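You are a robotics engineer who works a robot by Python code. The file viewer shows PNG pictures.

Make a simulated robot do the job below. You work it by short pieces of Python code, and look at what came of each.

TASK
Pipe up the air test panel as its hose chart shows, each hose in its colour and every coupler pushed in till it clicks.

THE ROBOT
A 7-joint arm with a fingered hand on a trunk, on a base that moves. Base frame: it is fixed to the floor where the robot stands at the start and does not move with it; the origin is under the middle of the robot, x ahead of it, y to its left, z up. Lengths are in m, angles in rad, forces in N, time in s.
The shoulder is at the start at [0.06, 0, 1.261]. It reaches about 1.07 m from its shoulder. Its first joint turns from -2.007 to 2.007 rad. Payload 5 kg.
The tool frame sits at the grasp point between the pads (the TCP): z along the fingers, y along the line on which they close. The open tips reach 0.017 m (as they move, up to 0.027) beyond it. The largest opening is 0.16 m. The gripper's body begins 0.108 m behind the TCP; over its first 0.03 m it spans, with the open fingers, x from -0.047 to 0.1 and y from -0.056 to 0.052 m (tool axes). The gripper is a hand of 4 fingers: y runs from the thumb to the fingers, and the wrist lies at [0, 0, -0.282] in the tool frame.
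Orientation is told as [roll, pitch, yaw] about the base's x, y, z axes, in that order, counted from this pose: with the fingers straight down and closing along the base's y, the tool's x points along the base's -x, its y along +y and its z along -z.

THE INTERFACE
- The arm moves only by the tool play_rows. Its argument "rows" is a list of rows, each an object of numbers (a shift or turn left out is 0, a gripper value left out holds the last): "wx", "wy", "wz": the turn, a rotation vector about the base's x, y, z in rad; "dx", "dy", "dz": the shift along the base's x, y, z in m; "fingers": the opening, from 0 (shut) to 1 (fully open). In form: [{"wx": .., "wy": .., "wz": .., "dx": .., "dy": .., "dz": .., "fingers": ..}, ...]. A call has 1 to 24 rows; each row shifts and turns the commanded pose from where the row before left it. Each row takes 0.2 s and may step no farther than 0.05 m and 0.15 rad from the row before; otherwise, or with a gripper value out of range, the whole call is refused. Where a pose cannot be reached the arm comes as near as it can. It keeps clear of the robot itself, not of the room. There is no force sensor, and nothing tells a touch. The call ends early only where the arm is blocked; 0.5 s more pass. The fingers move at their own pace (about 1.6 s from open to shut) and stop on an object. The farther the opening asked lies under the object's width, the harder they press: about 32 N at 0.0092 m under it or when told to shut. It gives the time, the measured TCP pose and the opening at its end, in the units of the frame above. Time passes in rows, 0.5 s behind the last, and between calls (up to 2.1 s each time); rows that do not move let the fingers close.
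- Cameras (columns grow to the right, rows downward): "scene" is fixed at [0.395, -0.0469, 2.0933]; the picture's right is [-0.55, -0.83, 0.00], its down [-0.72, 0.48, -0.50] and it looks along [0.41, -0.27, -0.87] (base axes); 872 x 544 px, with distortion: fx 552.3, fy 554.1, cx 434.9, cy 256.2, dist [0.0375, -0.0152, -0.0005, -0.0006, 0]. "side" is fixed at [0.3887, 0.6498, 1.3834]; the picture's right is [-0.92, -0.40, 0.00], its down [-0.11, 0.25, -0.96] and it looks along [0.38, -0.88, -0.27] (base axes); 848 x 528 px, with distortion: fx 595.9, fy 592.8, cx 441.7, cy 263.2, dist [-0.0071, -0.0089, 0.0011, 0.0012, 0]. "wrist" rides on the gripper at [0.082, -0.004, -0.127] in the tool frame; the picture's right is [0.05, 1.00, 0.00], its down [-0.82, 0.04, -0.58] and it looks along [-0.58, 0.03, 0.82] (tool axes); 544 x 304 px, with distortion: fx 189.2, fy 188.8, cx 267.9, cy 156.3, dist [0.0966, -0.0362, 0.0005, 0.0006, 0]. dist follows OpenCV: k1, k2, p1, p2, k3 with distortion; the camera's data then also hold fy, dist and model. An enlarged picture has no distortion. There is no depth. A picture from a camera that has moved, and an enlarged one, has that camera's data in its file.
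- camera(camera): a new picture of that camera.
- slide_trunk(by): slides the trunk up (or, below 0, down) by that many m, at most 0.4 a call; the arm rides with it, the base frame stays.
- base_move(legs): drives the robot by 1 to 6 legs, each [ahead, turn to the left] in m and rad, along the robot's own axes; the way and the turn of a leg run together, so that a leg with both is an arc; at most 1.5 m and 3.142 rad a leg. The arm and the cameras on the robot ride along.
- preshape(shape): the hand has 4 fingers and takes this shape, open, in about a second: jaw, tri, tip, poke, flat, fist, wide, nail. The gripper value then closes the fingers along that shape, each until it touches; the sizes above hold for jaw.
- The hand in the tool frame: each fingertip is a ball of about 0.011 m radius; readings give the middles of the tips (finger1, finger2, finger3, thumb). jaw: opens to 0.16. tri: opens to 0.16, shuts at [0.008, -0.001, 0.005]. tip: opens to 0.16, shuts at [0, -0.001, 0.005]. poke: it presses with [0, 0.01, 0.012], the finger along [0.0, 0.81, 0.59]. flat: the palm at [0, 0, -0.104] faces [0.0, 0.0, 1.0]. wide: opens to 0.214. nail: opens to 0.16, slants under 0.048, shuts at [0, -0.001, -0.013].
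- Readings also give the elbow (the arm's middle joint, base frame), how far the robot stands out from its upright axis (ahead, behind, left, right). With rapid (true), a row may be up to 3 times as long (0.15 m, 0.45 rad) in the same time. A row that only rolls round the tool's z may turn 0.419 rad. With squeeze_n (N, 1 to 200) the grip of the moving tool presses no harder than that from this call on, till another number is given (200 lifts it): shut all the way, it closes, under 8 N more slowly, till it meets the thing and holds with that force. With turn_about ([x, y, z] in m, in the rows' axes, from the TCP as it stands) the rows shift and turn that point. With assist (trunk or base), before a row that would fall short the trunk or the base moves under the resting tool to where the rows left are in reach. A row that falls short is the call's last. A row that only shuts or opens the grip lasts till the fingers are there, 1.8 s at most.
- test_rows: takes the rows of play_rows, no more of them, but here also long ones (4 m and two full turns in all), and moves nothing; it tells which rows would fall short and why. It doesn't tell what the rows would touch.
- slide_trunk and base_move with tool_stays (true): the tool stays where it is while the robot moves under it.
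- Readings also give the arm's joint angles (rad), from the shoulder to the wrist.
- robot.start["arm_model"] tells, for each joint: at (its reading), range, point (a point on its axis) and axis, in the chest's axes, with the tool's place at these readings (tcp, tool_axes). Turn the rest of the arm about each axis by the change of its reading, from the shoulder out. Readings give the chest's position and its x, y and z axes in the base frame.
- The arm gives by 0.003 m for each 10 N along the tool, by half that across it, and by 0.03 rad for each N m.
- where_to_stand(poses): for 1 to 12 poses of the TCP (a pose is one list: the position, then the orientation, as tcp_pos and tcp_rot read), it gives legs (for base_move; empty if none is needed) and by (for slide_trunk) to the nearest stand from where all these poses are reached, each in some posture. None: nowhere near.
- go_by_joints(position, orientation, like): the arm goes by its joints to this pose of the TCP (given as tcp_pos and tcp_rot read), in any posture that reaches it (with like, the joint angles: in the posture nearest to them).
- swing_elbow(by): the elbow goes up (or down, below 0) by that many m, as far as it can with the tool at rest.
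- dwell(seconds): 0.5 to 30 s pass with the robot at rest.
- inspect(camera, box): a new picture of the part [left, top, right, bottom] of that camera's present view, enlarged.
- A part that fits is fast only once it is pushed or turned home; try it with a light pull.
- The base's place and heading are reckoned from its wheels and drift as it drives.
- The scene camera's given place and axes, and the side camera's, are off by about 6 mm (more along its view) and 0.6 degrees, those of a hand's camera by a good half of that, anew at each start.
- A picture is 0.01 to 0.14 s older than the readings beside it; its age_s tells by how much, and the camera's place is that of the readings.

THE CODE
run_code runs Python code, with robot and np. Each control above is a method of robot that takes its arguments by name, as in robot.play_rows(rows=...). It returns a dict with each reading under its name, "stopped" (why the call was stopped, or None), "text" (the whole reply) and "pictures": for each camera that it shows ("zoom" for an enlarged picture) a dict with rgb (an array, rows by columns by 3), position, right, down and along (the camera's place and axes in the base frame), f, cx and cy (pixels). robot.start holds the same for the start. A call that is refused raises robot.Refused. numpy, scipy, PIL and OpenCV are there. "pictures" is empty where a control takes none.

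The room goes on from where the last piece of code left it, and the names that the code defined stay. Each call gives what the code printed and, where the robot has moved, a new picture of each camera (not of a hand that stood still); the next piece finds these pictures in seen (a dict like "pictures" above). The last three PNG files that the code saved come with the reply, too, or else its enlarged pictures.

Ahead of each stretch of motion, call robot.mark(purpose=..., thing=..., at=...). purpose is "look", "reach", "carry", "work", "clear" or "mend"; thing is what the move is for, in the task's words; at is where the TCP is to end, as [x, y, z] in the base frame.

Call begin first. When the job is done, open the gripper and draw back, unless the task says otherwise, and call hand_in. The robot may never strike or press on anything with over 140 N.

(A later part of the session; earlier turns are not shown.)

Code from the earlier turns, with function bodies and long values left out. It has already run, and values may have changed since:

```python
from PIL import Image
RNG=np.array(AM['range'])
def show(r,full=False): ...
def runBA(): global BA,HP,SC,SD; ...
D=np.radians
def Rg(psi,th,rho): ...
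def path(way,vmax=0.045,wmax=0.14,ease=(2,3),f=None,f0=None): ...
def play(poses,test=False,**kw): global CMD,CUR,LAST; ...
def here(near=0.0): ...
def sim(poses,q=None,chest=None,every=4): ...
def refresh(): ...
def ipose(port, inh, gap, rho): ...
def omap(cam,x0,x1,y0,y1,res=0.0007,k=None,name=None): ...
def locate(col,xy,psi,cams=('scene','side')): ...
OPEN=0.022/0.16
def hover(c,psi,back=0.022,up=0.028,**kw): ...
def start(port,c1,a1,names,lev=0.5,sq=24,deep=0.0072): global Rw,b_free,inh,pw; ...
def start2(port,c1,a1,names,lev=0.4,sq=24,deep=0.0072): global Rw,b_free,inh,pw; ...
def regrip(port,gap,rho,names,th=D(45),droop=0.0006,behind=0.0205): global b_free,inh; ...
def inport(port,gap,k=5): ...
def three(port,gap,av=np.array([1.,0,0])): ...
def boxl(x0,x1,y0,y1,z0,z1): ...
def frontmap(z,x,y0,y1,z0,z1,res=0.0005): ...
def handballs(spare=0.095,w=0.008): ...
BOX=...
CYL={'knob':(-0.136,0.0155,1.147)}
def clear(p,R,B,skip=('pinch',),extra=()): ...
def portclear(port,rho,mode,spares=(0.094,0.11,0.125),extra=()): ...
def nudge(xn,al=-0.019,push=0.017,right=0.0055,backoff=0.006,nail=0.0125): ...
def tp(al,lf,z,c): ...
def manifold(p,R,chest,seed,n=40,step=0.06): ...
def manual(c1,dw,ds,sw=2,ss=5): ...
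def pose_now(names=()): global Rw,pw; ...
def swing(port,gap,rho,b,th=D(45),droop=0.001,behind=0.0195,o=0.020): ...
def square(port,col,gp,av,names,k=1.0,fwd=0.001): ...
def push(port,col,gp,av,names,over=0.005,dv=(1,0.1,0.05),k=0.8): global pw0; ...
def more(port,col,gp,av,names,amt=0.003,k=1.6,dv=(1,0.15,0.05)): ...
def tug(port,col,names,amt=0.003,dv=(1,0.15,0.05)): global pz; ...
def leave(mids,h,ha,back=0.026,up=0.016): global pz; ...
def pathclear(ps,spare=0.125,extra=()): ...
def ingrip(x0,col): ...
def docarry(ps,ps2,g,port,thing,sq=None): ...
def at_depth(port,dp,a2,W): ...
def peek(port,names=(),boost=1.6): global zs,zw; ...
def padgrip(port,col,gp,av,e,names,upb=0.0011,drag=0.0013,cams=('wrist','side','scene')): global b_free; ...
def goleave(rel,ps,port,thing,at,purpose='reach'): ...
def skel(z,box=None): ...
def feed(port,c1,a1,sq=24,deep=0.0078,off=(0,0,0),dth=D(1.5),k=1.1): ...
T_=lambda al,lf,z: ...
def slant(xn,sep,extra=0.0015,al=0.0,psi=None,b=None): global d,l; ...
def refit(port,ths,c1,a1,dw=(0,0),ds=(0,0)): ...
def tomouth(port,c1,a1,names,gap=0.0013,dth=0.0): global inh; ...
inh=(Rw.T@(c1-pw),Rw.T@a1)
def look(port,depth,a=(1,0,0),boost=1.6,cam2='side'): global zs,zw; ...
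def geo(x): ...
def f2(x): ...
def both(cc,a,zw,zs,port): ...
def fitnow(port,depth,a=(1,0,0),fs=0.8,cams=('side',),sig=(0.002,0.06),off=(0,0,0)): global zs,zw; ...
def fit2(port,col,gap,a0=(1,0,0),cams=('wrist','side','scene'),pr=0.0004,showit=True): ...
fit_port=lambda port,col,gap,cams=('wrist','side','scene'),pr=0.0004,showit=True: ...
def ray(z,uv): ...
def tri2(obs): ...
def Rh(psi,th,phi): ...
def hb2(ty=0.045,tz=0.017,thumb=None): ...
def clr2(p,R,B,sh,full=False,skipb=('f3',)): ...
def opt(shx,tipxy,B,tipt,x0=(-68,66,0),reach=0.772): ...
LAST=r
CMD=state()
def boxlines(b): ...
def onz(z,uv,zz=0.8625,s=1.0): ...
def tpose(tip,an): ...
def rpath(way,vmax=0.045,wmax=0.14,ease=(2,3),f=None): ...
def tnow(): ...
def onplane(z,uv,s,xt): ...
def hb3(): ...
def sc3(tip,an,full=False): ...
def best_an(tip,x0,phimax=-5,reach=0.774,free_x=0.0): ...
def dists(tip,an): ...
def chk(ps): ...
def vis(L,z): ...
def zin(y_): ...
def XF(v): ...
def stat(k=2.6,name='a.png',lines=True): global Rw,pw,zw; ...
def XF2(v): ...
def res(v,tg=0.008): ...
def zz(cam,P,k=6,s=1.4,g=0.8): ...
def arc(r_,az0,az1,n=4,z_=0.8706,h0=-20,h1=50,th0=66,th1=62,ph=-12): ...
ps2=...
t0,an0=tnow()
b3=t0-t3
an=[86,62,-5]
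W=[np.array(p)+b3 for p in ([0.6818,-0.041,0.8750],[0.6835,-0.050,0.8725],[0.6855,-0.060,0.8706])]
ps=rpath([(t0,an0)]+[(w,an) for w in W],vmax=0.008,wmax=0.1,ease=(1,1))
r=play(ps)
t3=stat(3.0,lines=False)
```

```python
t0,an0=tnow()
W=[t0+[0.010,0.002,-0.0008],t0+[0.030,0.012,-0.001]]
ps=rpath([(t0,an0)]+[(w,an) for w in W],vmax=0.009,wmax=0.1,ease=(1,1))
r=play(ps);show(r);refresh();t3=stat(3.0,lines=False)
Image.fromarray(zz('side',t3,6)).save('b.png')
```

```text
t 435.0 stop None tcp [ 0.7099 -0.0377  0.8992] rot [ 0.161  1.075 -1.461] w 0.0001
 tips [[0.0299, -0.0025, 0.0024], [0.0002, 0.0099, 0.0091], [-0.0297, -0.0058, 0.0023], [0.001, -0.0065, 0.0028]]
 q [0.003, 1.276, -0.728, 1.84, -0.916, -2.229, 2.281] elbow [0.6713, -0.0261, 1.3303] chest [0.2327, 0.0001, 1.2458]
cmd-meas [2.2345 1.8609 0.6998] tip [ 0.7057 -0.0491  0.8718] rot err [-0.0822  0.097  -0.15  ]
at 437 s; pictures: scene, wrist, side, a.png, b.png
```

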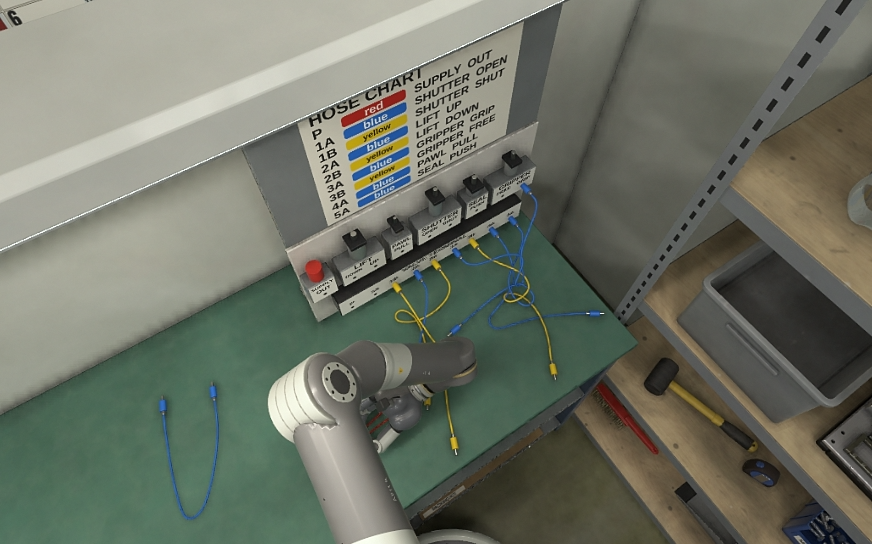

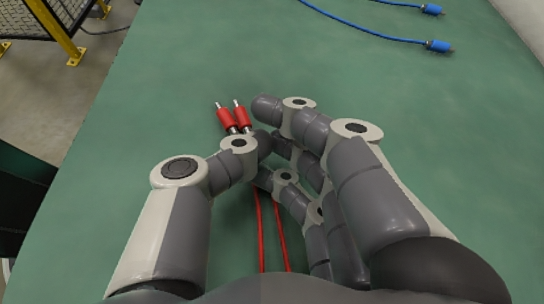

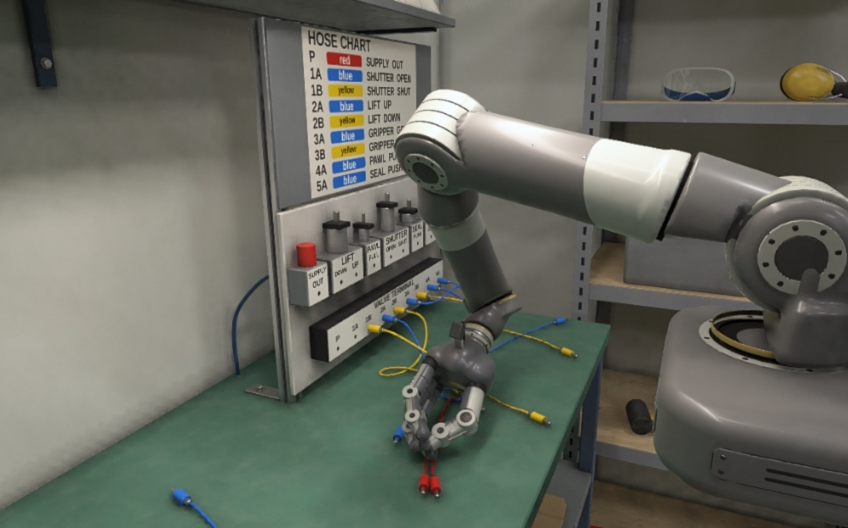

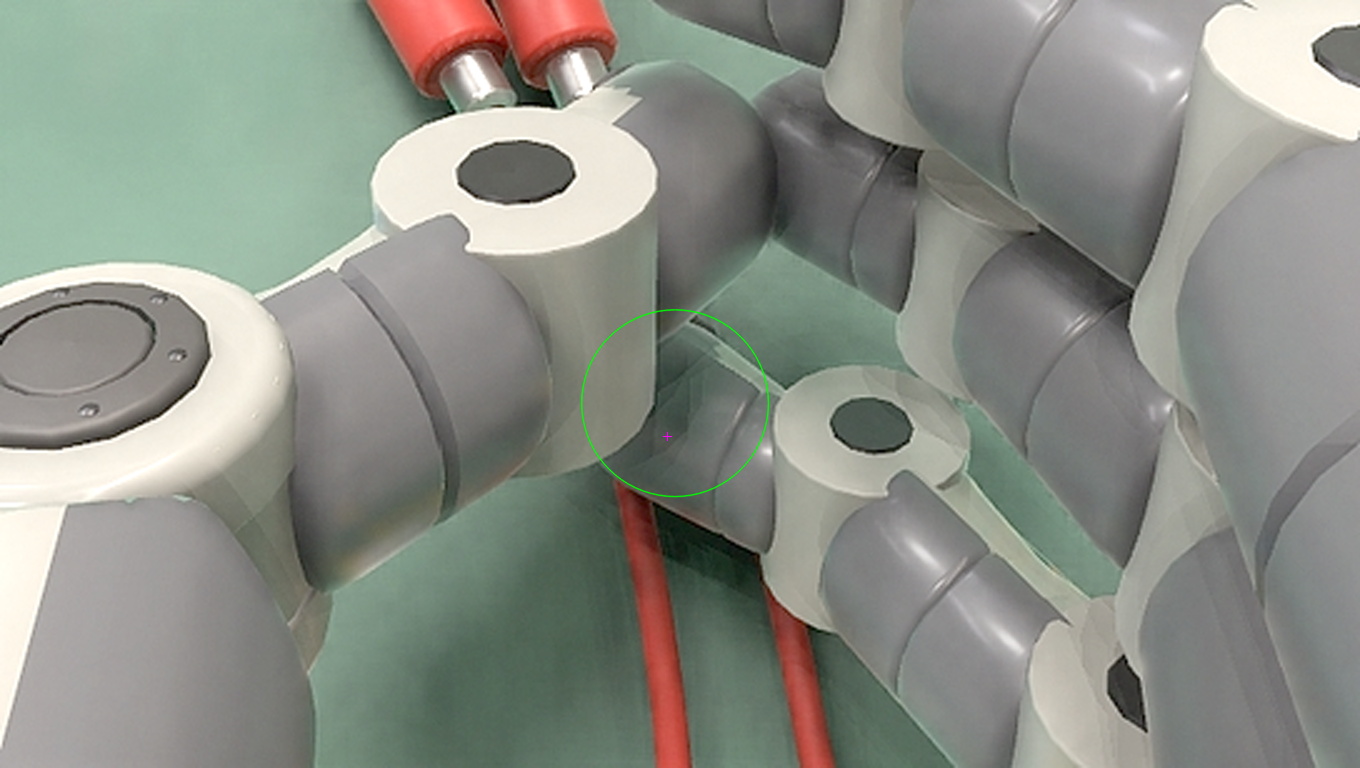

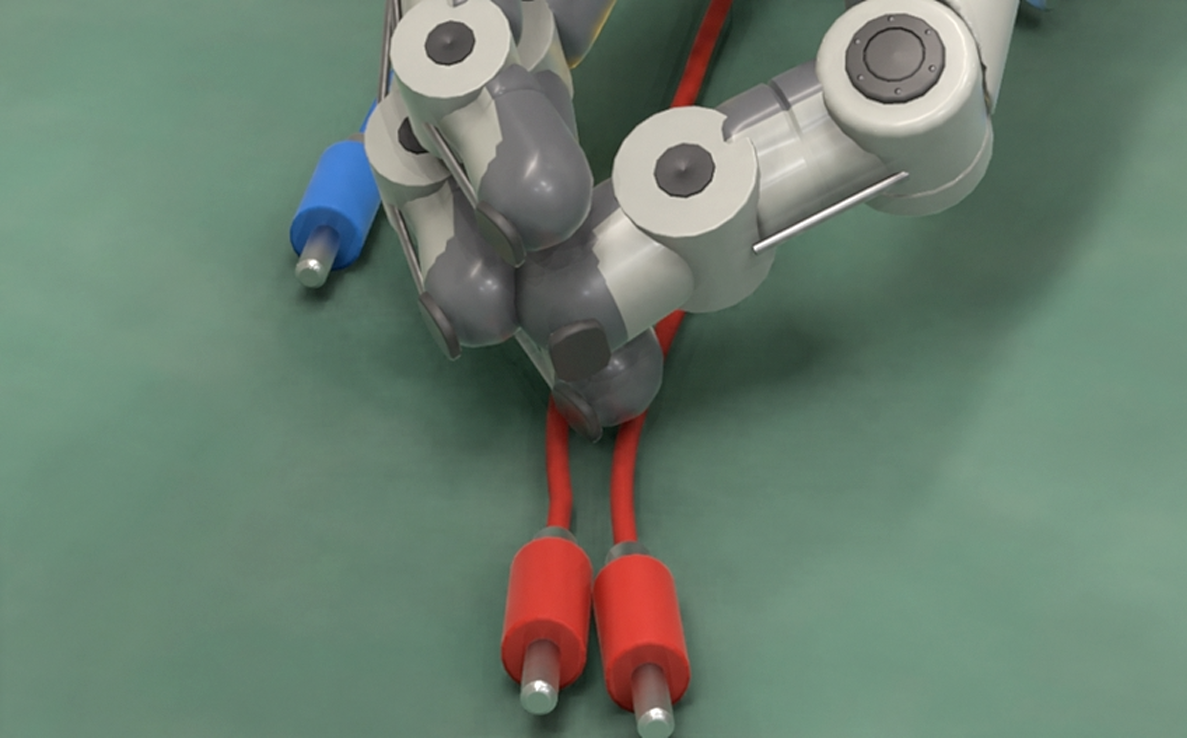

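```python
t0,an0=tnow()
robot.mark(purpose='mend',thing='red hose: free the left strand',at=(CMD[0]+[0.001,0,0.004]).tolist())
r=play([(CMD[0]+[0.0,0,0.0045],CMD[1],None)]);show(r);refresh();t3=stat(3.0,lines=False)
Image.fromarray(zz('side',t3,6)).save('b.png')
Image.fromarray(omap('wrist',0.64,0.77,-0.12,0.06,0.0002)).save('c.png')
```

```text
t 438.1 stop None tcp [ 0.7121 -0.0384  0.9022] rot [ 0.166  1.075 -1.457] w 0.0001
 tips [[0.0299, -0.0025, 0.0024], [0.0002, 0.0099, 0.0091], [-0.0305, -0.0043, 0.0048], [0.001, -0.0065, 0.0028]]
 q [0.003, 1.267, -0.728, 1.843, -0.918, -2.229, 2.281] elbow [0.6665, -0.0256, 1.3368] chest [0.2331, 0.0002, 1.2457]
cmd-meas [0.1595 2.329  2.3191] tip [ 0.7096 -0.0477  0.8729] rot err [ 0.0023 -0.0846 -0.2526]
at 441 s; pictures: scene, wrist, side, a.png, b.png, c.png
```

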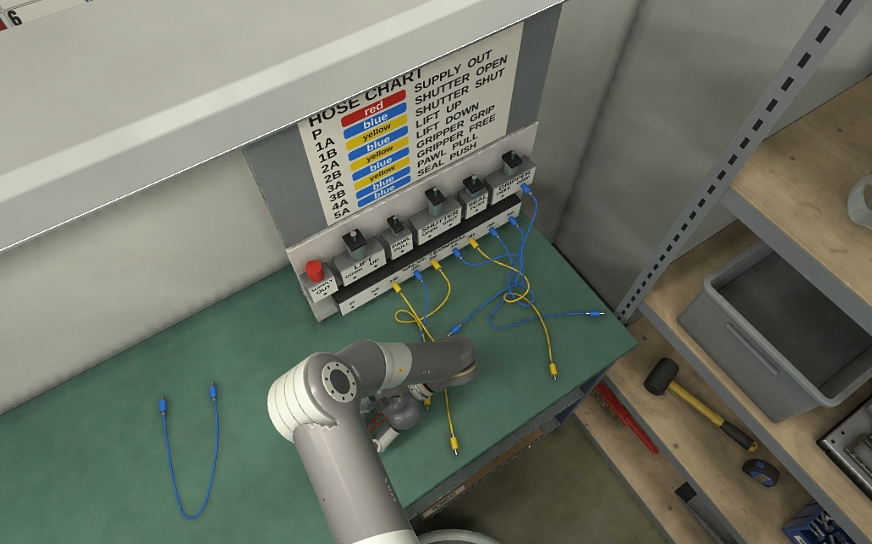

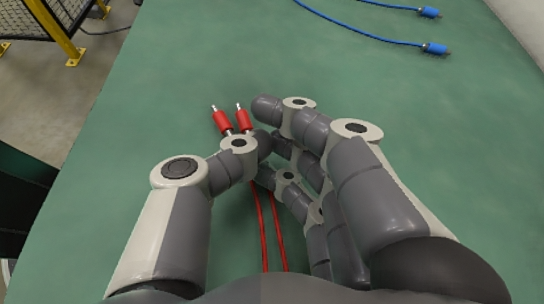

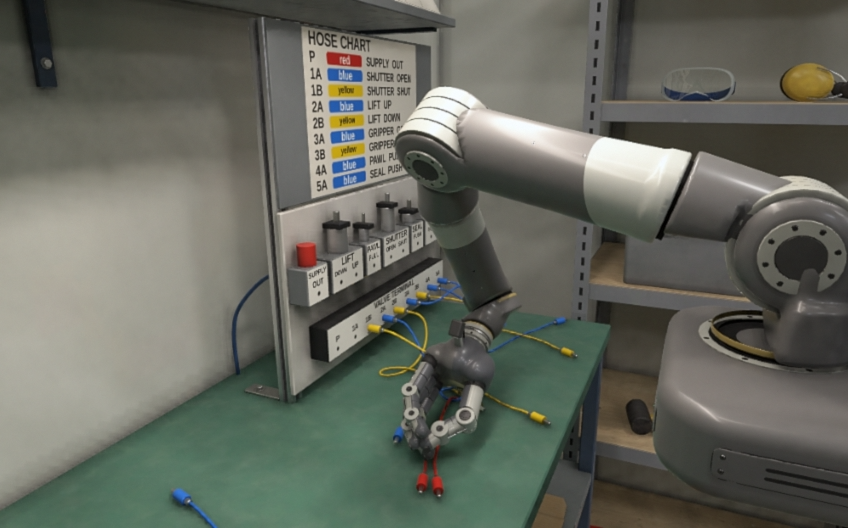

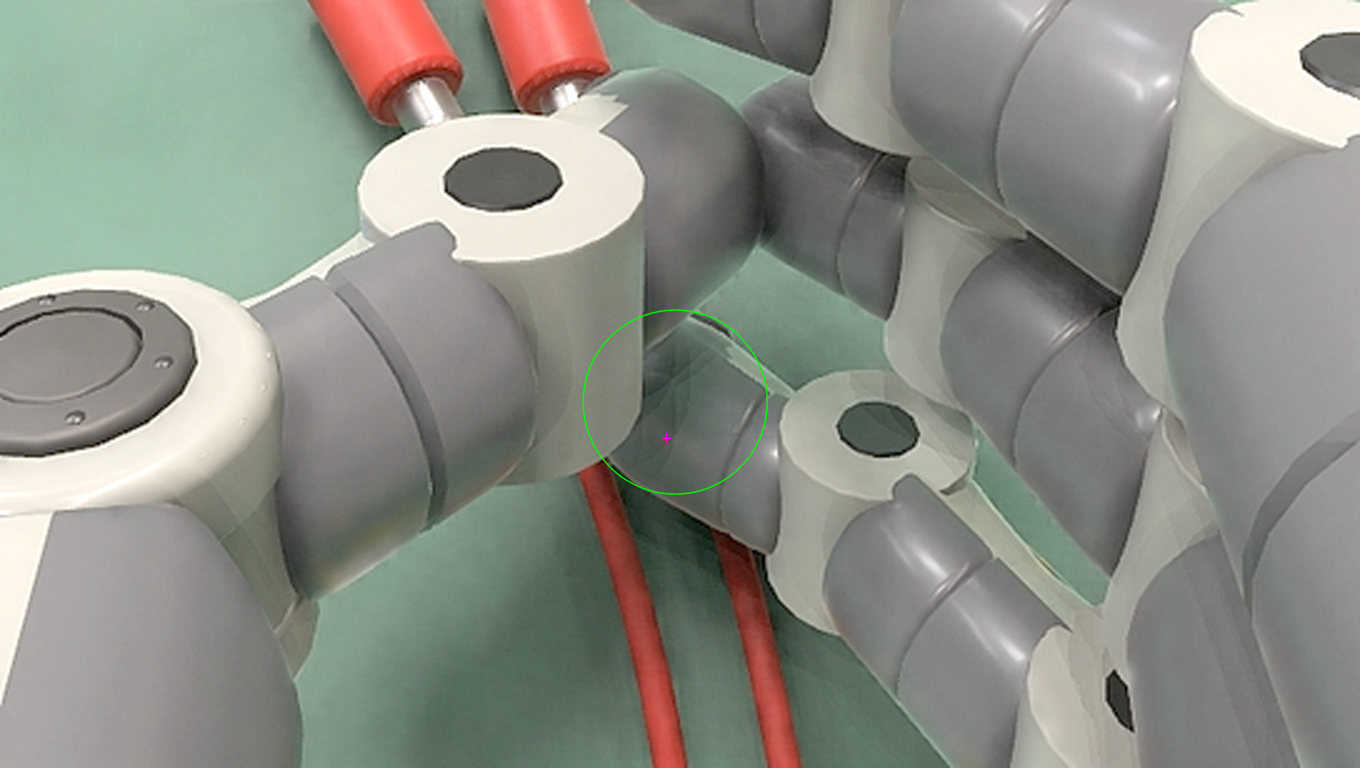

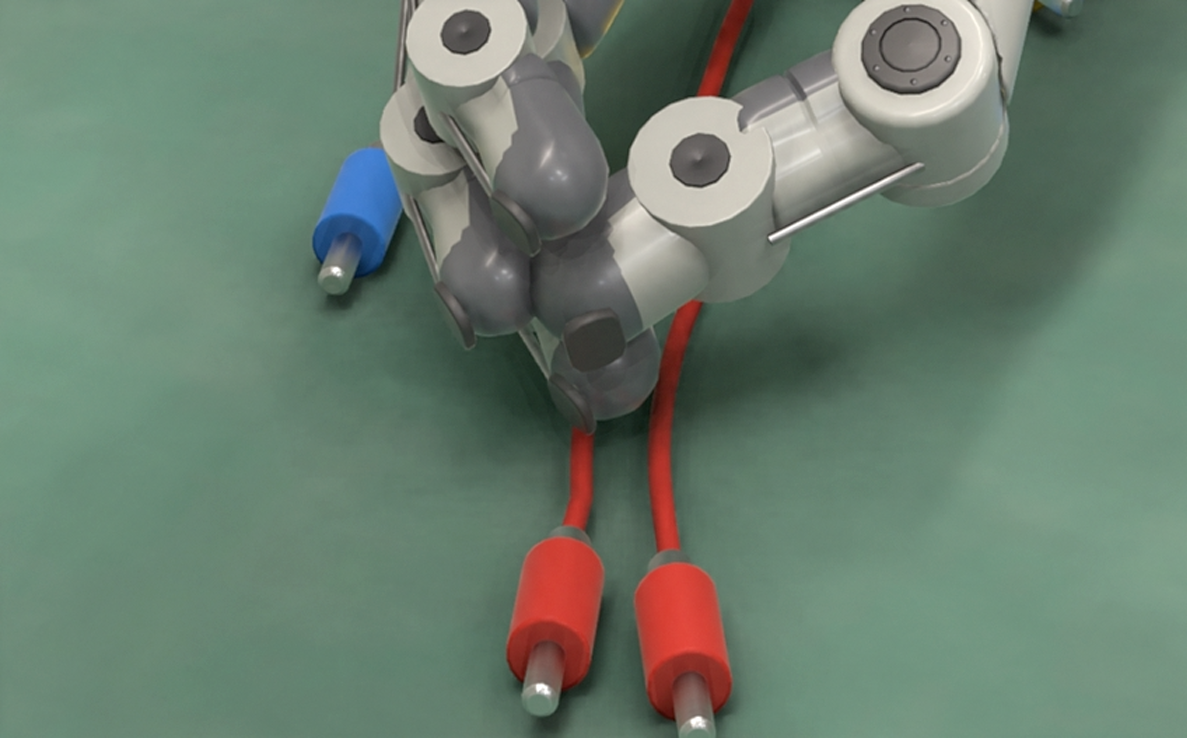

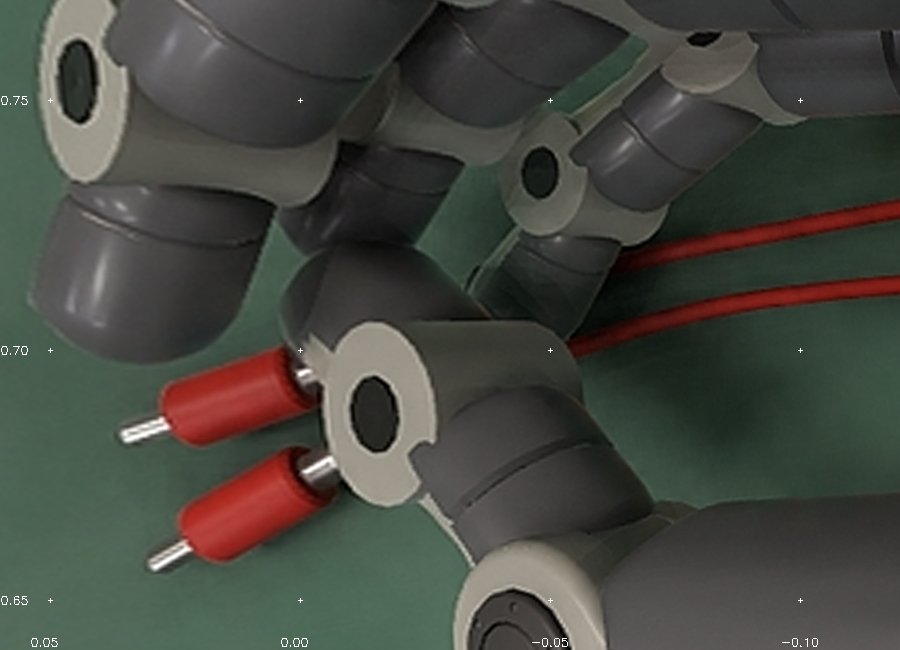

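```python
t0,an0=tnow()
W=[t0+[0.0003,0,-0.0036],t0+[0.012,0.002,-0.004],t0+[0.055,0.016,-0.004]]
robot.mark(purpose='work',thing='red hose: part its two couplers',at=tpose(W[-1],an)[0].tolist())
ps=[(*tpose(W[0],an),None)]+rpath([(w,an) for w in W],vmax=0.012,wmax=0.1,ease=(1,1))
r=play(ps);show(r);refresh();t3=stat(3.0,lines=False)
Image.fromarray(zz('side',t3+[-0.03,0.02,0],4.5)).save('b.png')
Image.fromarray(omap('wrist',0.64,0.82,-0.14,0.06,0.00025)).save('c.png')
```

```text
t 443.1 stop None tcp [ 0.7651 -0.0207  0.9005] rot [ 0.156  1.075 -1.463] w 0.0001
 tips [[0.0299, -0.0025, 0.0024], [0.0002, 0.0099, 0.0091], [-0.0292, -0.0099, 0.0006], [0.001, -0.0065, 0.0028]]
 q [-0.007, 1.283, -0.682, 1.709, -0.902, -2.178, 2.389] elbow [0.673, -0.0204, 1.3312] chest [0.2323, 0.0001, 1.2497]
cmd-meas [2.3936 1.7408 0.6084] tip [ 0.7563 -0.0341  0.8733] rot err [-0.0672  0.2254 -0.1322]
at 446 s; pictures: scene, wrist, side, a.png, b.png, c.png
```

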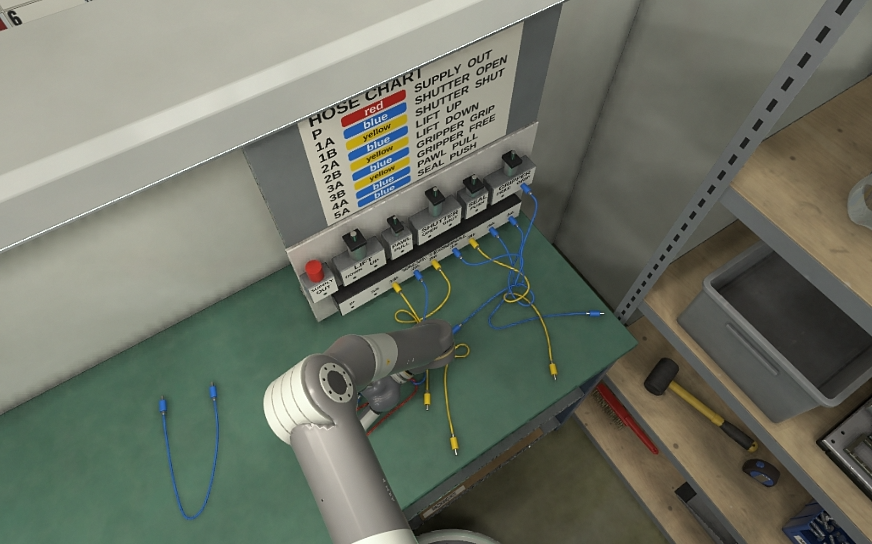

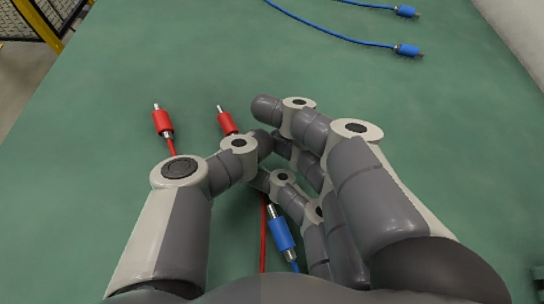

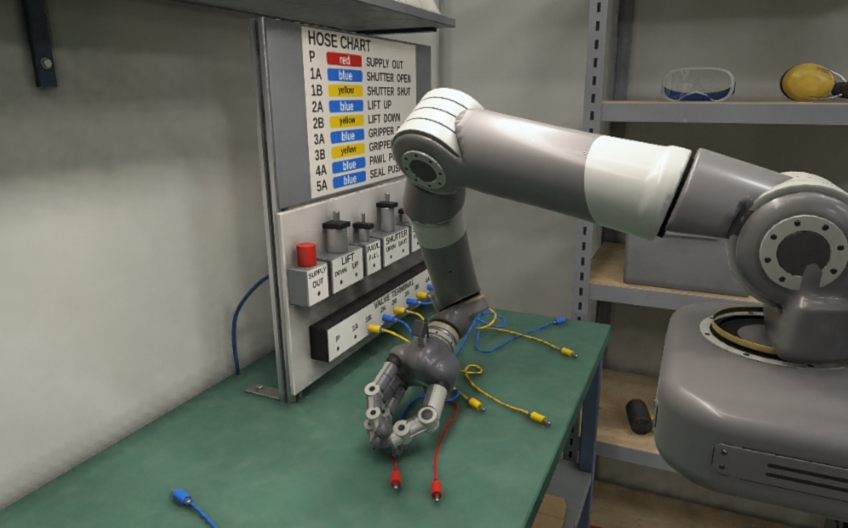

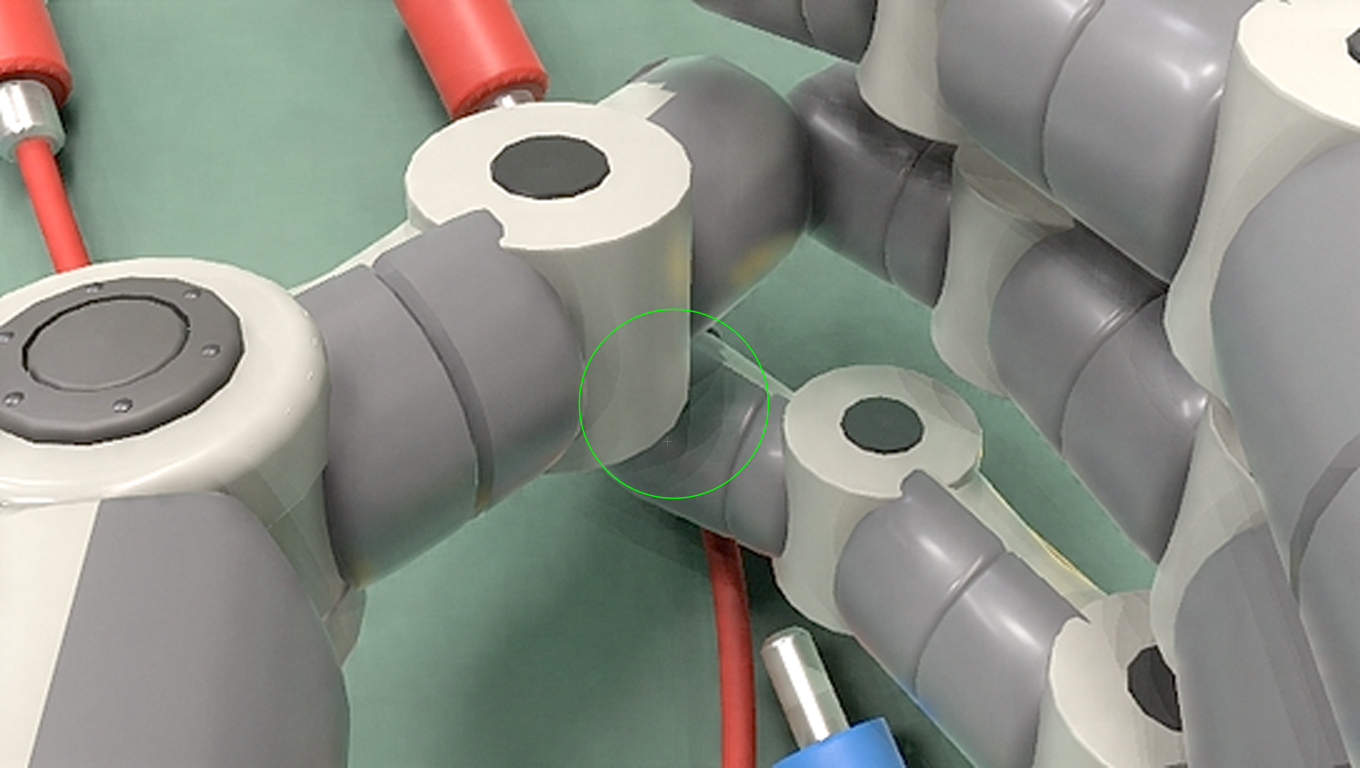

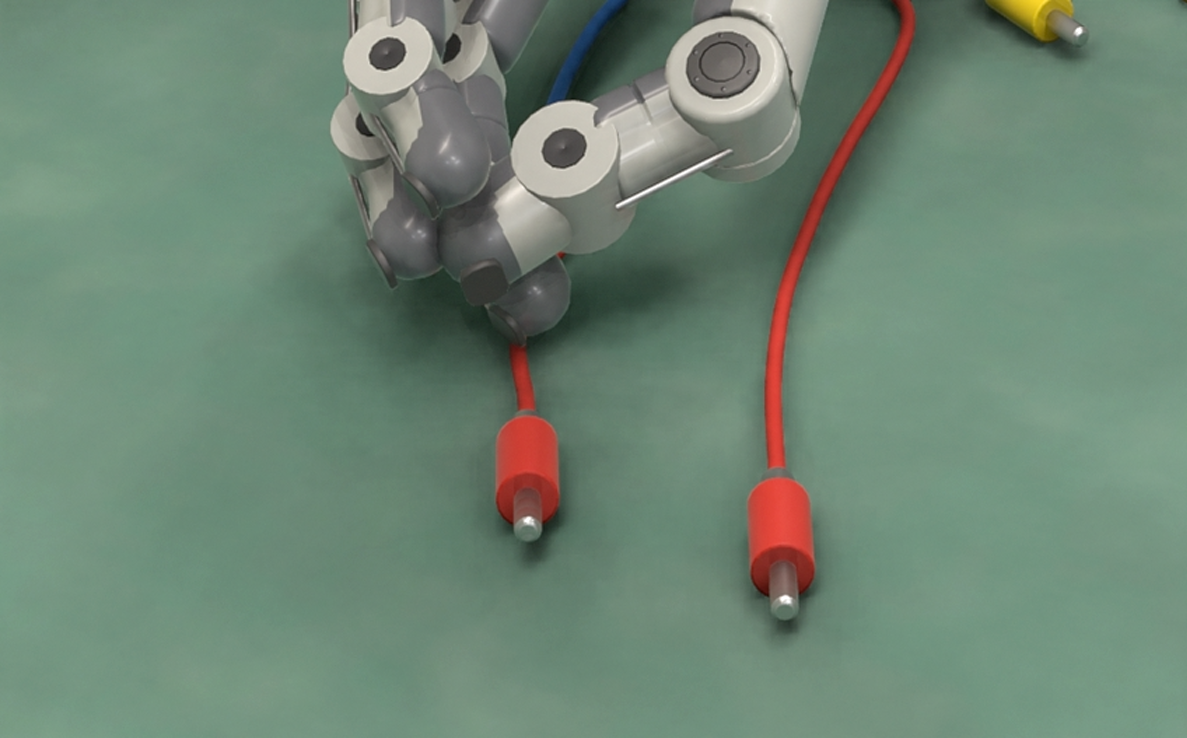

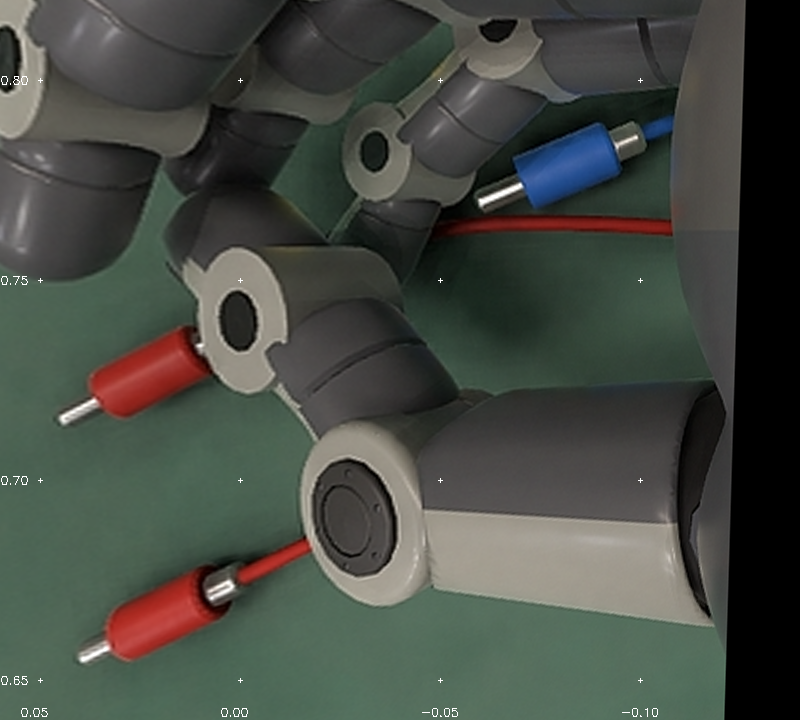

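```python
xY=locate('Y',(0.597,-0.502),D(160))
Image.fromarray(omap('scene',0.52,0.95,-0.75,-0.3,0.0005)).save('b.png')
```

```text
coupler [ 0.5969 -0.5019  0.8674] 152.7462280380343 0.00014652911923836306 [181, 179]
at 449 s; pictures: a.png, b.png
```

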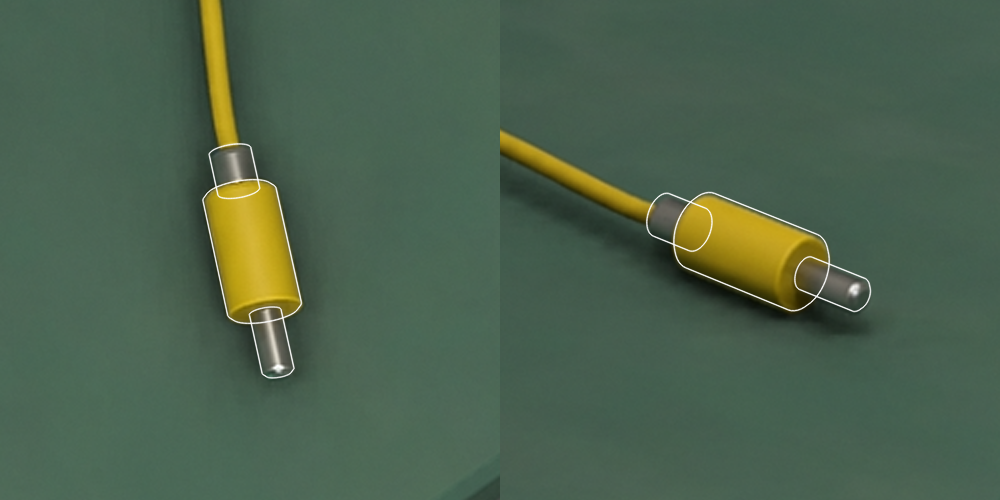

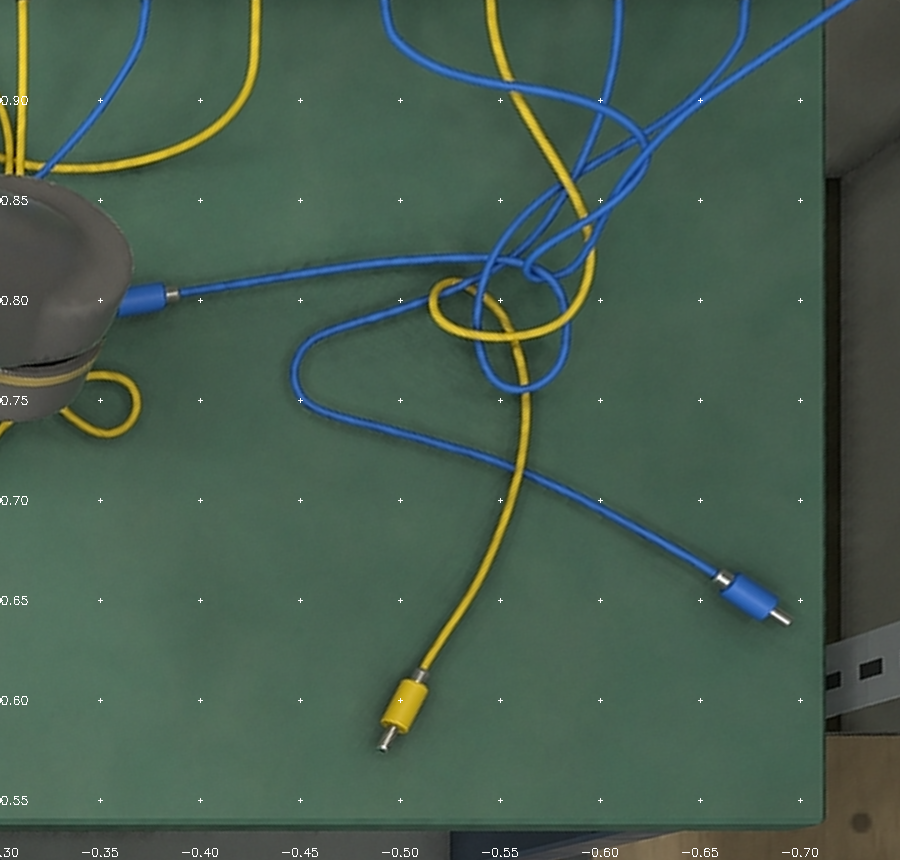

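```python
h,ha=hover(xY[:3],xY[3],back=0.016,up=0.026,lat=0.002)
print(h,np.degrees(ha),np.degrees(here(1.5)[1]))
p0,a0=here(1.5)
ps=path([(p0,a0),(p0+[0,-0.01,0.06],a0),(np.array([0.69,-0.28,1.0]),D(np.array([115,42,4.]))),(h+[0.015,0.02,0.04],ha-D(np.array([6,0,0]))),(h,ha)],f=OPEN)
q=sim(ps)
ih=(np.array([0.003,-0.002,0.0]),np.array([np.cos(D(34)),0.012,np.sin(D(34))]))
print(inh)
for rho in(34,90):
    g,a=ipose('FREE',ih,0.005,D(rho))
    ps2=path([(h,ha),(h+[0,0,0.05],ha),(np.array([0.70,-0.47,1.0]),D(np.array([80,36,rho/3]))),(g+[-0.04,0,0],a),(g,a)])
    print(rho);sim(ps2,q)
for rho in(30,32,34,36,38,80,85,90,95,100):
    print(rho,[ (round(c[0]*1000,1),c[1],c[2]) for c in (portclear('FREE',D(rho),m,extra=('GRIP',)) for m in('nail','pad'))])
print(BOX,CYL)
```

```text
[ 0.6125 -0.5111  0.8948] [152.7462  38.       6.    ] [88.352  61.9094  4.4135]
0 [-0.02  1.25 -0.69  1.72 -0.91 -2.18  2.4 ] 0.0 elbow [ 0.67 -0.02  1.34] wrist [ 0.75 -0.27  1.05]
4 [ 0.04  1.15 -0.87  1.64 -1.09 -2.31  2.44] 0.0 elbow [ 0.65 -0.05  1.39] wrist [ 0.76 -0.35  1.16]
8 [ 0.2   1.26 -1.06  1.36 -1.22 -2.42  2.21] 0.0 elbow [ 0.65 -0.11  1.35] wrist [ 0.76 -0.46  1.21]
12 [ 0.52  1.47 -1.1   0.82 -1.26 -2.5   1.98] 0.0 elbow [ 0.61 -0.22  1.27] wrist [ 0.76 -0.58  1.18]
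16 [ 0.72  1.66 -1.16  0.43 -1.29 -2.46  1.82] 0.0 elbow [ 0.56 -0.28  1.2 ] wrist [ 0.76 -0.61  1.12]
(array([ 0.0017,  0.0019, -0.0016]), array([0.9588, 0.008 , 0.284 ]))
34
0 [ 0.7   1.63 -1.17  0.48 -1.29 -2.46  1.8 ] 0.0 elbow [ 0.56 -0.28  1.21] wrist [ 0.76 -0.61  1.13]
4 [ 0.8   1.49 -0.87  0.46 -1.19 -2.71  2.37] 0.0 elbow [ 0.54 -0.3   1.26] wrist [ 0.73 -0.64  1.2 ]
8 [ 0.73  1.36 -0.89  0.81 -1.11 -2.45  2.5 ] 0.0 elbow [ 0.56 -0.28  1.31] wrist [ 0.67 -0.65  1.21]
12 [ 0.6   1.23 -0.98  1.2  -1.01 -2.15  2.55] 0.0 elbow [ 0.58 -0.24  1.36] wrist [ 0.61 -0.61  1.23]
16 [ 0.44  1.16 -1.09  1.49 -0.85 -1.78  2.57] 0.0 elbow [ 0.61 -0.18  1.39] wrist [ 0.58 -0.55  1.25]
20 [ 0.19  1.23 -1.24  1.6  -0.74 -1.27  2.71] 0.0 elbow [ 0.65 -0.11  1.37] wrist [ 0.65 -0.48  1.26]
24 [ 0.14  1.32 -1.27  1.34 -0.92 -0.96  3.  ] 0.0001 elbow [ 0.66 -0.09  1.33] wrist [ 0.76 -0.47  1.26]
90
0 [ 0.7   1.63 -1.17  0.48 -1.29 -2.46  1.8 ] 0.0 elbow [ 0.56 -0.28  1.21] wrist [ 0.76 -0.61  1.13]
4 [ 0.87  1.51 -0.78  0.38 -1.15 -2.79  2.45] 0.0 elbow [ 0.52 -0.31  1.25] wrist [ 0.71 -0.66  1.19]
8 [ 0.78  1.36 -0.87  0.86 -1.05 -2.45  2.34] 0.0 elbow [ 0.54 -0.29  1.31] wrist [ 0.62 -0.66  1.2 ]
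12 [ 0.62  1.22 -0.96  1.35 -0.83 -2.16  2.06] 0.0 elbow [ 0.58 -0.24  1.36] wrist [ 0.55 -0.6   1.2 ]
16 [ 0.41  1.18 -1.06  1.73 -0.48 -1.86  1.6 ] 0.0 elbow [ 0.61 -0.18  1.38] wrist [ 0.52 -0.51  1.19]
20 [ 0.25  1.2  -0.96  1.92  0.08 -1.59  1.27] 0.0 elbow [ 0.64 -0.12  1.37] wrist [ 0.55 -0.42  1.13]
24 [ 0.08  1.31 -0.87  1.73  0.73 -1.11  0.93] 0.0 elbow [ 0.67 -0.06  1.32] wrist [ 0.68 -0.36  1.07]
27 [ 0.06  1.37 -0.88  1.53  0.86 -0.9   0.73] 0.0 elbow [ 0.67 -0.05  1.3 ] wrist [ 0.76 -0.36  1.07]
30 [(np.float64(-5.5), 'f1', 'cgcap'), (np.float64(-5.6), 'f1', 'grip')]
32 [(np.float64(-7.3), 'f1', 'cgcap'), (np.float64(-2.9), 'f1', 'grip')]
34 [(np.float64(-9.3), 'f1', 'cgcap'), (np.float64(-0.3), 'f1', 'grip')]
36 [(np.float64(-10.2), 'f1', 'cgcap'), (np.float64(-0.3), 'f1', 'cgcap')]
38 [(np.float64(-10.5), 'f1', 'cgcap'), (np.float64(-1.7), 'f1', 'cgcap')]
80 [(np.float64(-3.9), 'cam', 'shut'), (np.float64(-6.9), 'f1', 'cgcap')]
85 [(np.float64(-3.9), 'cam', 'shut'), (np.float64(1.2), 'f1', 'cgcap')]
90 [(np.float64(-3.9), 'cam', 'shut'), (np.float64(9.4), 'f1', 'cgcap')]
95 [(np.float64(-5.4), 'f1', 'csecap'), (np.float64(6.5), 'f1', 'csecap')]
100 [(np.float64(-9.6), 'f1', 'csecap'), (np.float64(1.2), 'f1', 'csecap')]
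{'term': (0.948, 0.99, -0.661, -0.157, 0.929, 0.992), 'board': (0.9875, 1.03, -0.7, -0.1, 0.86, 1.6), 'bench': (0.535, 1.18, -0.711, 1.1, 0.8, 0.8605), 'sup': (0.948, 0.99, -0.166, -0.107, 1.05, 1.113), 'lift': (0.948, 0.99, -0.286, -0.177, 1.05, 1.113), 'pawl': (0.948, 0.99, -0.352, -0.296, 1.05, 1.113), 'shut': (0.948, 0.99, -0.477, -0.364, 1.05, 1.113), 'seal': (0.948, 0.99, -0.549, -0.491, 1.05, 1.113), 'grip': (0.948, 0.99, -0.681, -0.563, 1.05, 1.113), 'clcap': (0.95, 0.986, -0.24880000000000002, -0.2132, 1.1580000000000001, 1.167), 'cpcap': (0.95, 0.986, -0.334, -0.312, 1.137, 1.146), 'cshcap': (0.95, 0.986, -0.434, -0.40599999999999997, 1.163, 1.172), 'csecap': (0.95, 0.986, -0.5345, -0.5035000000000001, 1.133, 1.142), 'cgcap': (0.95, 0.986, -0.6365, -0.6055, 1.1480000000000001, 1.157), 'wall': (1.18, 1.3, -1, 1.5, 0, 2)} {'knob': (-0.136, 0.0155, 1.147), 'cl': (-0.231, 0.017, 1.167), 'clrod': (-0.231, 0.006, 1.188), 'cp': (-0.323, 0.0095, 1.146), 'cprod': (-0.323, 0.006, 1.1669999999999998), 'csh': (-0.42, 0.0135, 1.172), 'cshrod': (-0.42, 0.006, 1.1929999999999998), 'cse': (-0.519, 0.015, 1.142), 'cserod': (-0.519, 0.006, 1.1629999999999998), 'cg': (-0.621, 0.0145, 1.157), 'cgrod': (-0.621, 0.006, 1.178)}
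at 449 s; pictures: none, as the robot has not moved
```

```python
def tab(port,rhos,extra=()):
    print('nail stage (TCP 19 mm out): th 26,32,38 x spare .097,.11,.125')
    for rho in rhos:
        print(rho,[[int(round(clear(HP[port]+[-0.019,0,0],Rg(0,D(th),D(rho)),handballs(sp),extra=extra)[0]*1000)) for sp in(0.097,0.11,0.125)] for th in(26,32,38)])
    print('pad stage: th 45,52,60,68')
    for rho in rhos:
        o=[]
        for th in(45,52,60,68):
            R=Rg(0,D(th),D(rho));p=HP[port]+[-0.018,0,0]-R@np.array([0,-0.001,-0.0138])
            o.append([int(round(clear(p,R,handballs(sp),extra=extra)[0]*1000)) for sp in(0.097,0.11,0.125)])
        print(rho,o)
tab('FREE',(26,28,30,32,34,36,38,40,44,70,75,80,85,90,95),('GRIP',))
Image.fromarray(zz('side',HP['FREE']+[0.01,0,0.04],5)).save('a.png')
Image.fromarray(zz('scene',HP['FREE']+[0.01,0,0.04],5)).save('b.png')
```

```text
nail stage (TCP 19 mm out): th 26,32,38 x spare .097,.11,.125
26 [[-8, 4, 9], [-5, 7, 15], [-3, 9, 20]]
28 [[-5, 2, 8], [-3, 7, 13], [0, 11, 19]]
30 [[-3, 1, 7], [0, 6, 12], [2, 10, 17]]
32 [[-4, 0, 6], [-1, 4, 11], [3, 8, 16]]
34 [[-6, -2, 6], [-2, 2, 10], [0, 6, 15]]
36 [[-6, -3, 5], [-4, 1, 9], [-1, 4, 13]]
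38 [[-8, -4, 5], [-6, -1, 8], [-3, 3, 12]]
40 [[-10, -6, 4], [-7, -2, 7], [-5, 1, 11]]
44 [[-11, -7, 5], [-11, -5, 7], [-8, -3, 10]]
70 [[-13, -13, -13], [-9, 2, 2], [-8, 5, 15]]
75 [[-15, -15, -15], [-7, 2, 2], [-5, 9, 19]]
80 [[-15, -15, -15], [-1, 2, 2], [2, 14, 19]]
85 [[-15, -15, -15], [2, 2, 2], [10, 17, 19]]
90 [[-15, -15, -15], [2, 2, 2], [9, 13, 19]]
95 [[-10, -10, -10], [1, 2, 2], [4, 8, 17]]
pad stage: th 45,52,60,68
26 [[-9, 3, 17], [-5, 6, 19], [-1, 8, 22], [2, 11, 24]]
28 [[-6, 6, 19], [-2, 8, 22], [1, 11, 24], [5, 14, 26]]
30 [[-3, 9, 17], [0, 11, 22], [4, 14, 27], [8, 17, 29]]
32 [[0, 8, 15], [3, 11, 20], [7, 14, 24], [8, 17, 28]]
34 [[2, 6, 13], [4, 9, 18], [6, 12, 22], [7, 15, 26]]
36 [[0, 4, 11], [2, 7, 16], [4, 10, 20], [4, 12, 23]]
38 [[-2, 2, 10], [-1, 5, 14], [1, 8, 18], [1, 10, 21]]
40 [[-4, 0, 8], [-3, 3, 12], [-2, 5, 16], [-1, 8, 19]]
44 [[-8, -3, 6], [-8, -2, 9], [-7, 1, 12], [-5, 4, 16]]
70 [[-13, -6, 6], [-10, -3, 9], [-8, 2, 13], [-6, 6, 16]]
75 [[-7, 0, 11], [-6, 4, 14], [-4, 8, 18], [-1, 11, 22]]
80 [[-4, 9, 19], [-1, 11, 22], [3, 14, 26], [6, 15, 29]]
85 [[3, 15, 24], [7, 17, 29], [9, 20, 32], [5, 16, 33]]
90 [[11, 14, 20], [15, 18, 25], [10, 22, 30], [5, 18, 34]]
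95 [[6, 9, 16], [9, 12, 20], [11, 15, 25], [6, 18, 29]]
at 452 s; pictures: a.png, b.png
```

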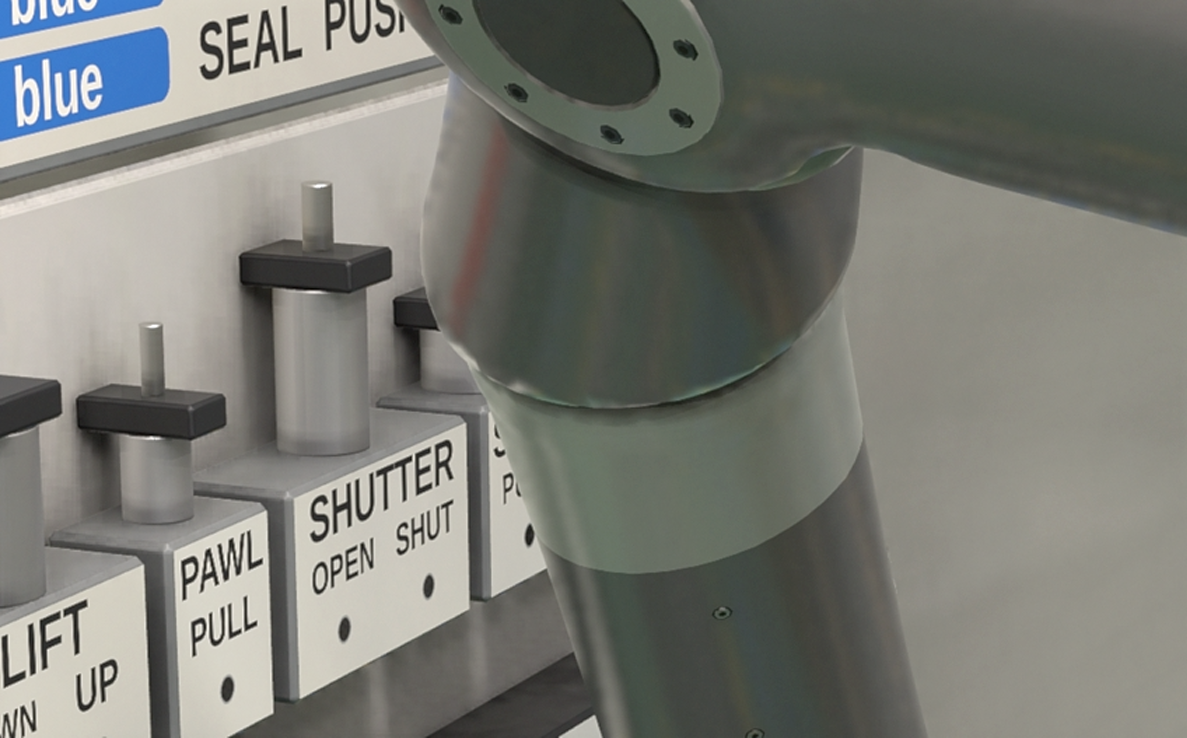

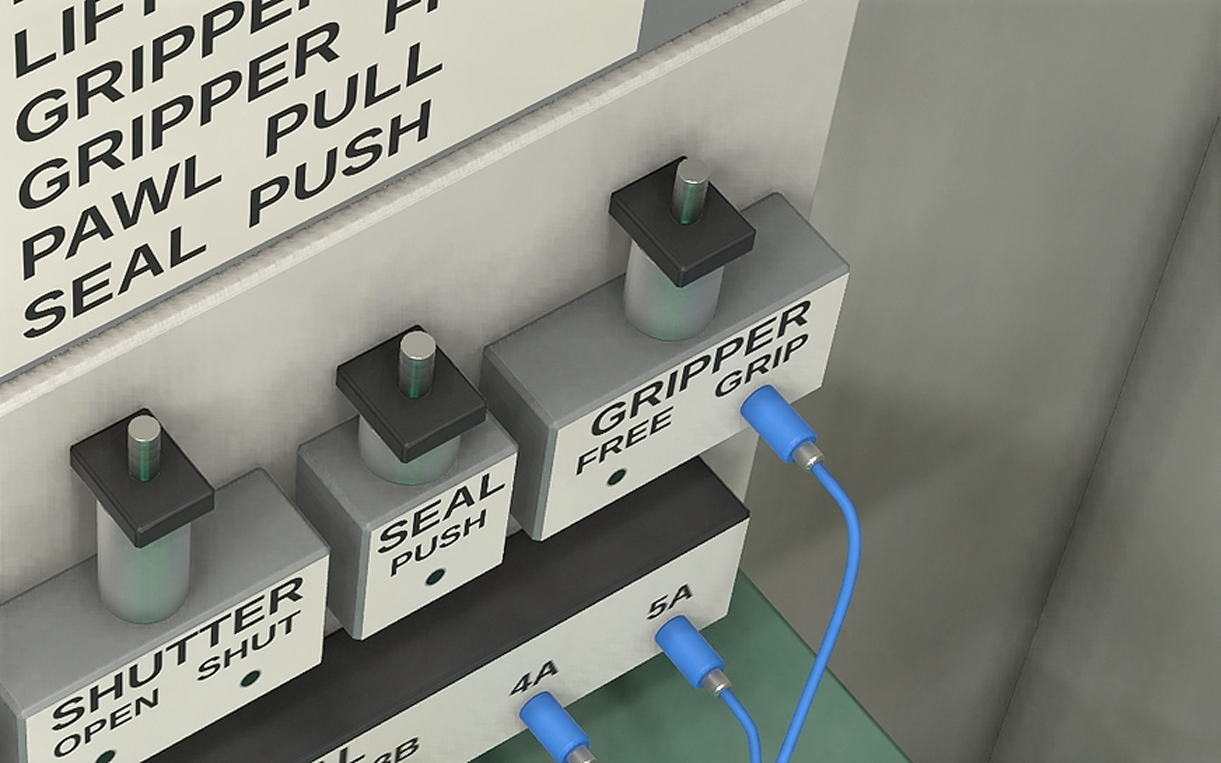

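```python
t0,an0=tnow()
ps=rpath([(t0,an0),(t0+[0.011,0.004,0],an0)],vmax=0.008,ease=(0,1))
r=play(ps)
robot.mark(purpose='clear',thing='red hose',at=[0.73,-0.13,0.99])
p0,a0=here(1.5)
WP=(np.array([0.725,-0.13,0.99]),D(np.array([100,52,4.])))
ps=path([(p0,a0),(p0+[0,-0.003,0.03],a0),WP],ease=(3,2))
r=play(ps);show(r)
r=robot.preshape(shape='nail');LAST=r;show(r);refresh()
Image.fromarray(omap('side',0.60,0.86,-0.16,0.10,0.0004)).save('a.png')
```

```text
t 457.2 stop None tcp [ 0.7239 -0.1313  0.9888] rot [ 0.11   0.908 -1.314] w 0.0001
 tips [[0.0302, 0.0025, 0.005], [-0.0001, 0.0112, 0.0081], [-0.03, 0.0025, 0.005], [0.0001, -0.0077, 0.0032]]
 q [0.033, 1.14, -0.892, 1.663, -1.133, -2.311, 2.396] elbow [0.655, -0.0422, 1.389] chest [0.2336, -0.0009, 1.2476]
t 458.2 stop None tcp [ 0.7244 -0.1315  0.989 ] rot [ 0.111  0.908 -1.31 ] w 0.1599
 tips [[0.0308, 0.1162, -0.0077], [0.0, 0.088, 0.0074], [-0.0301, 0.1194, -0.0102], [0.0003, -0.0833, 0.0072]]
 q [0.033, 1.141, -0.892, 1.66, -1.134, -2.313, 2.398] elbow [0.655, -0.0422, 1.389] chest [0.2337, -0.001, 1.2476]
at 458 s; pictures: scene, wrist, side, a.png
```

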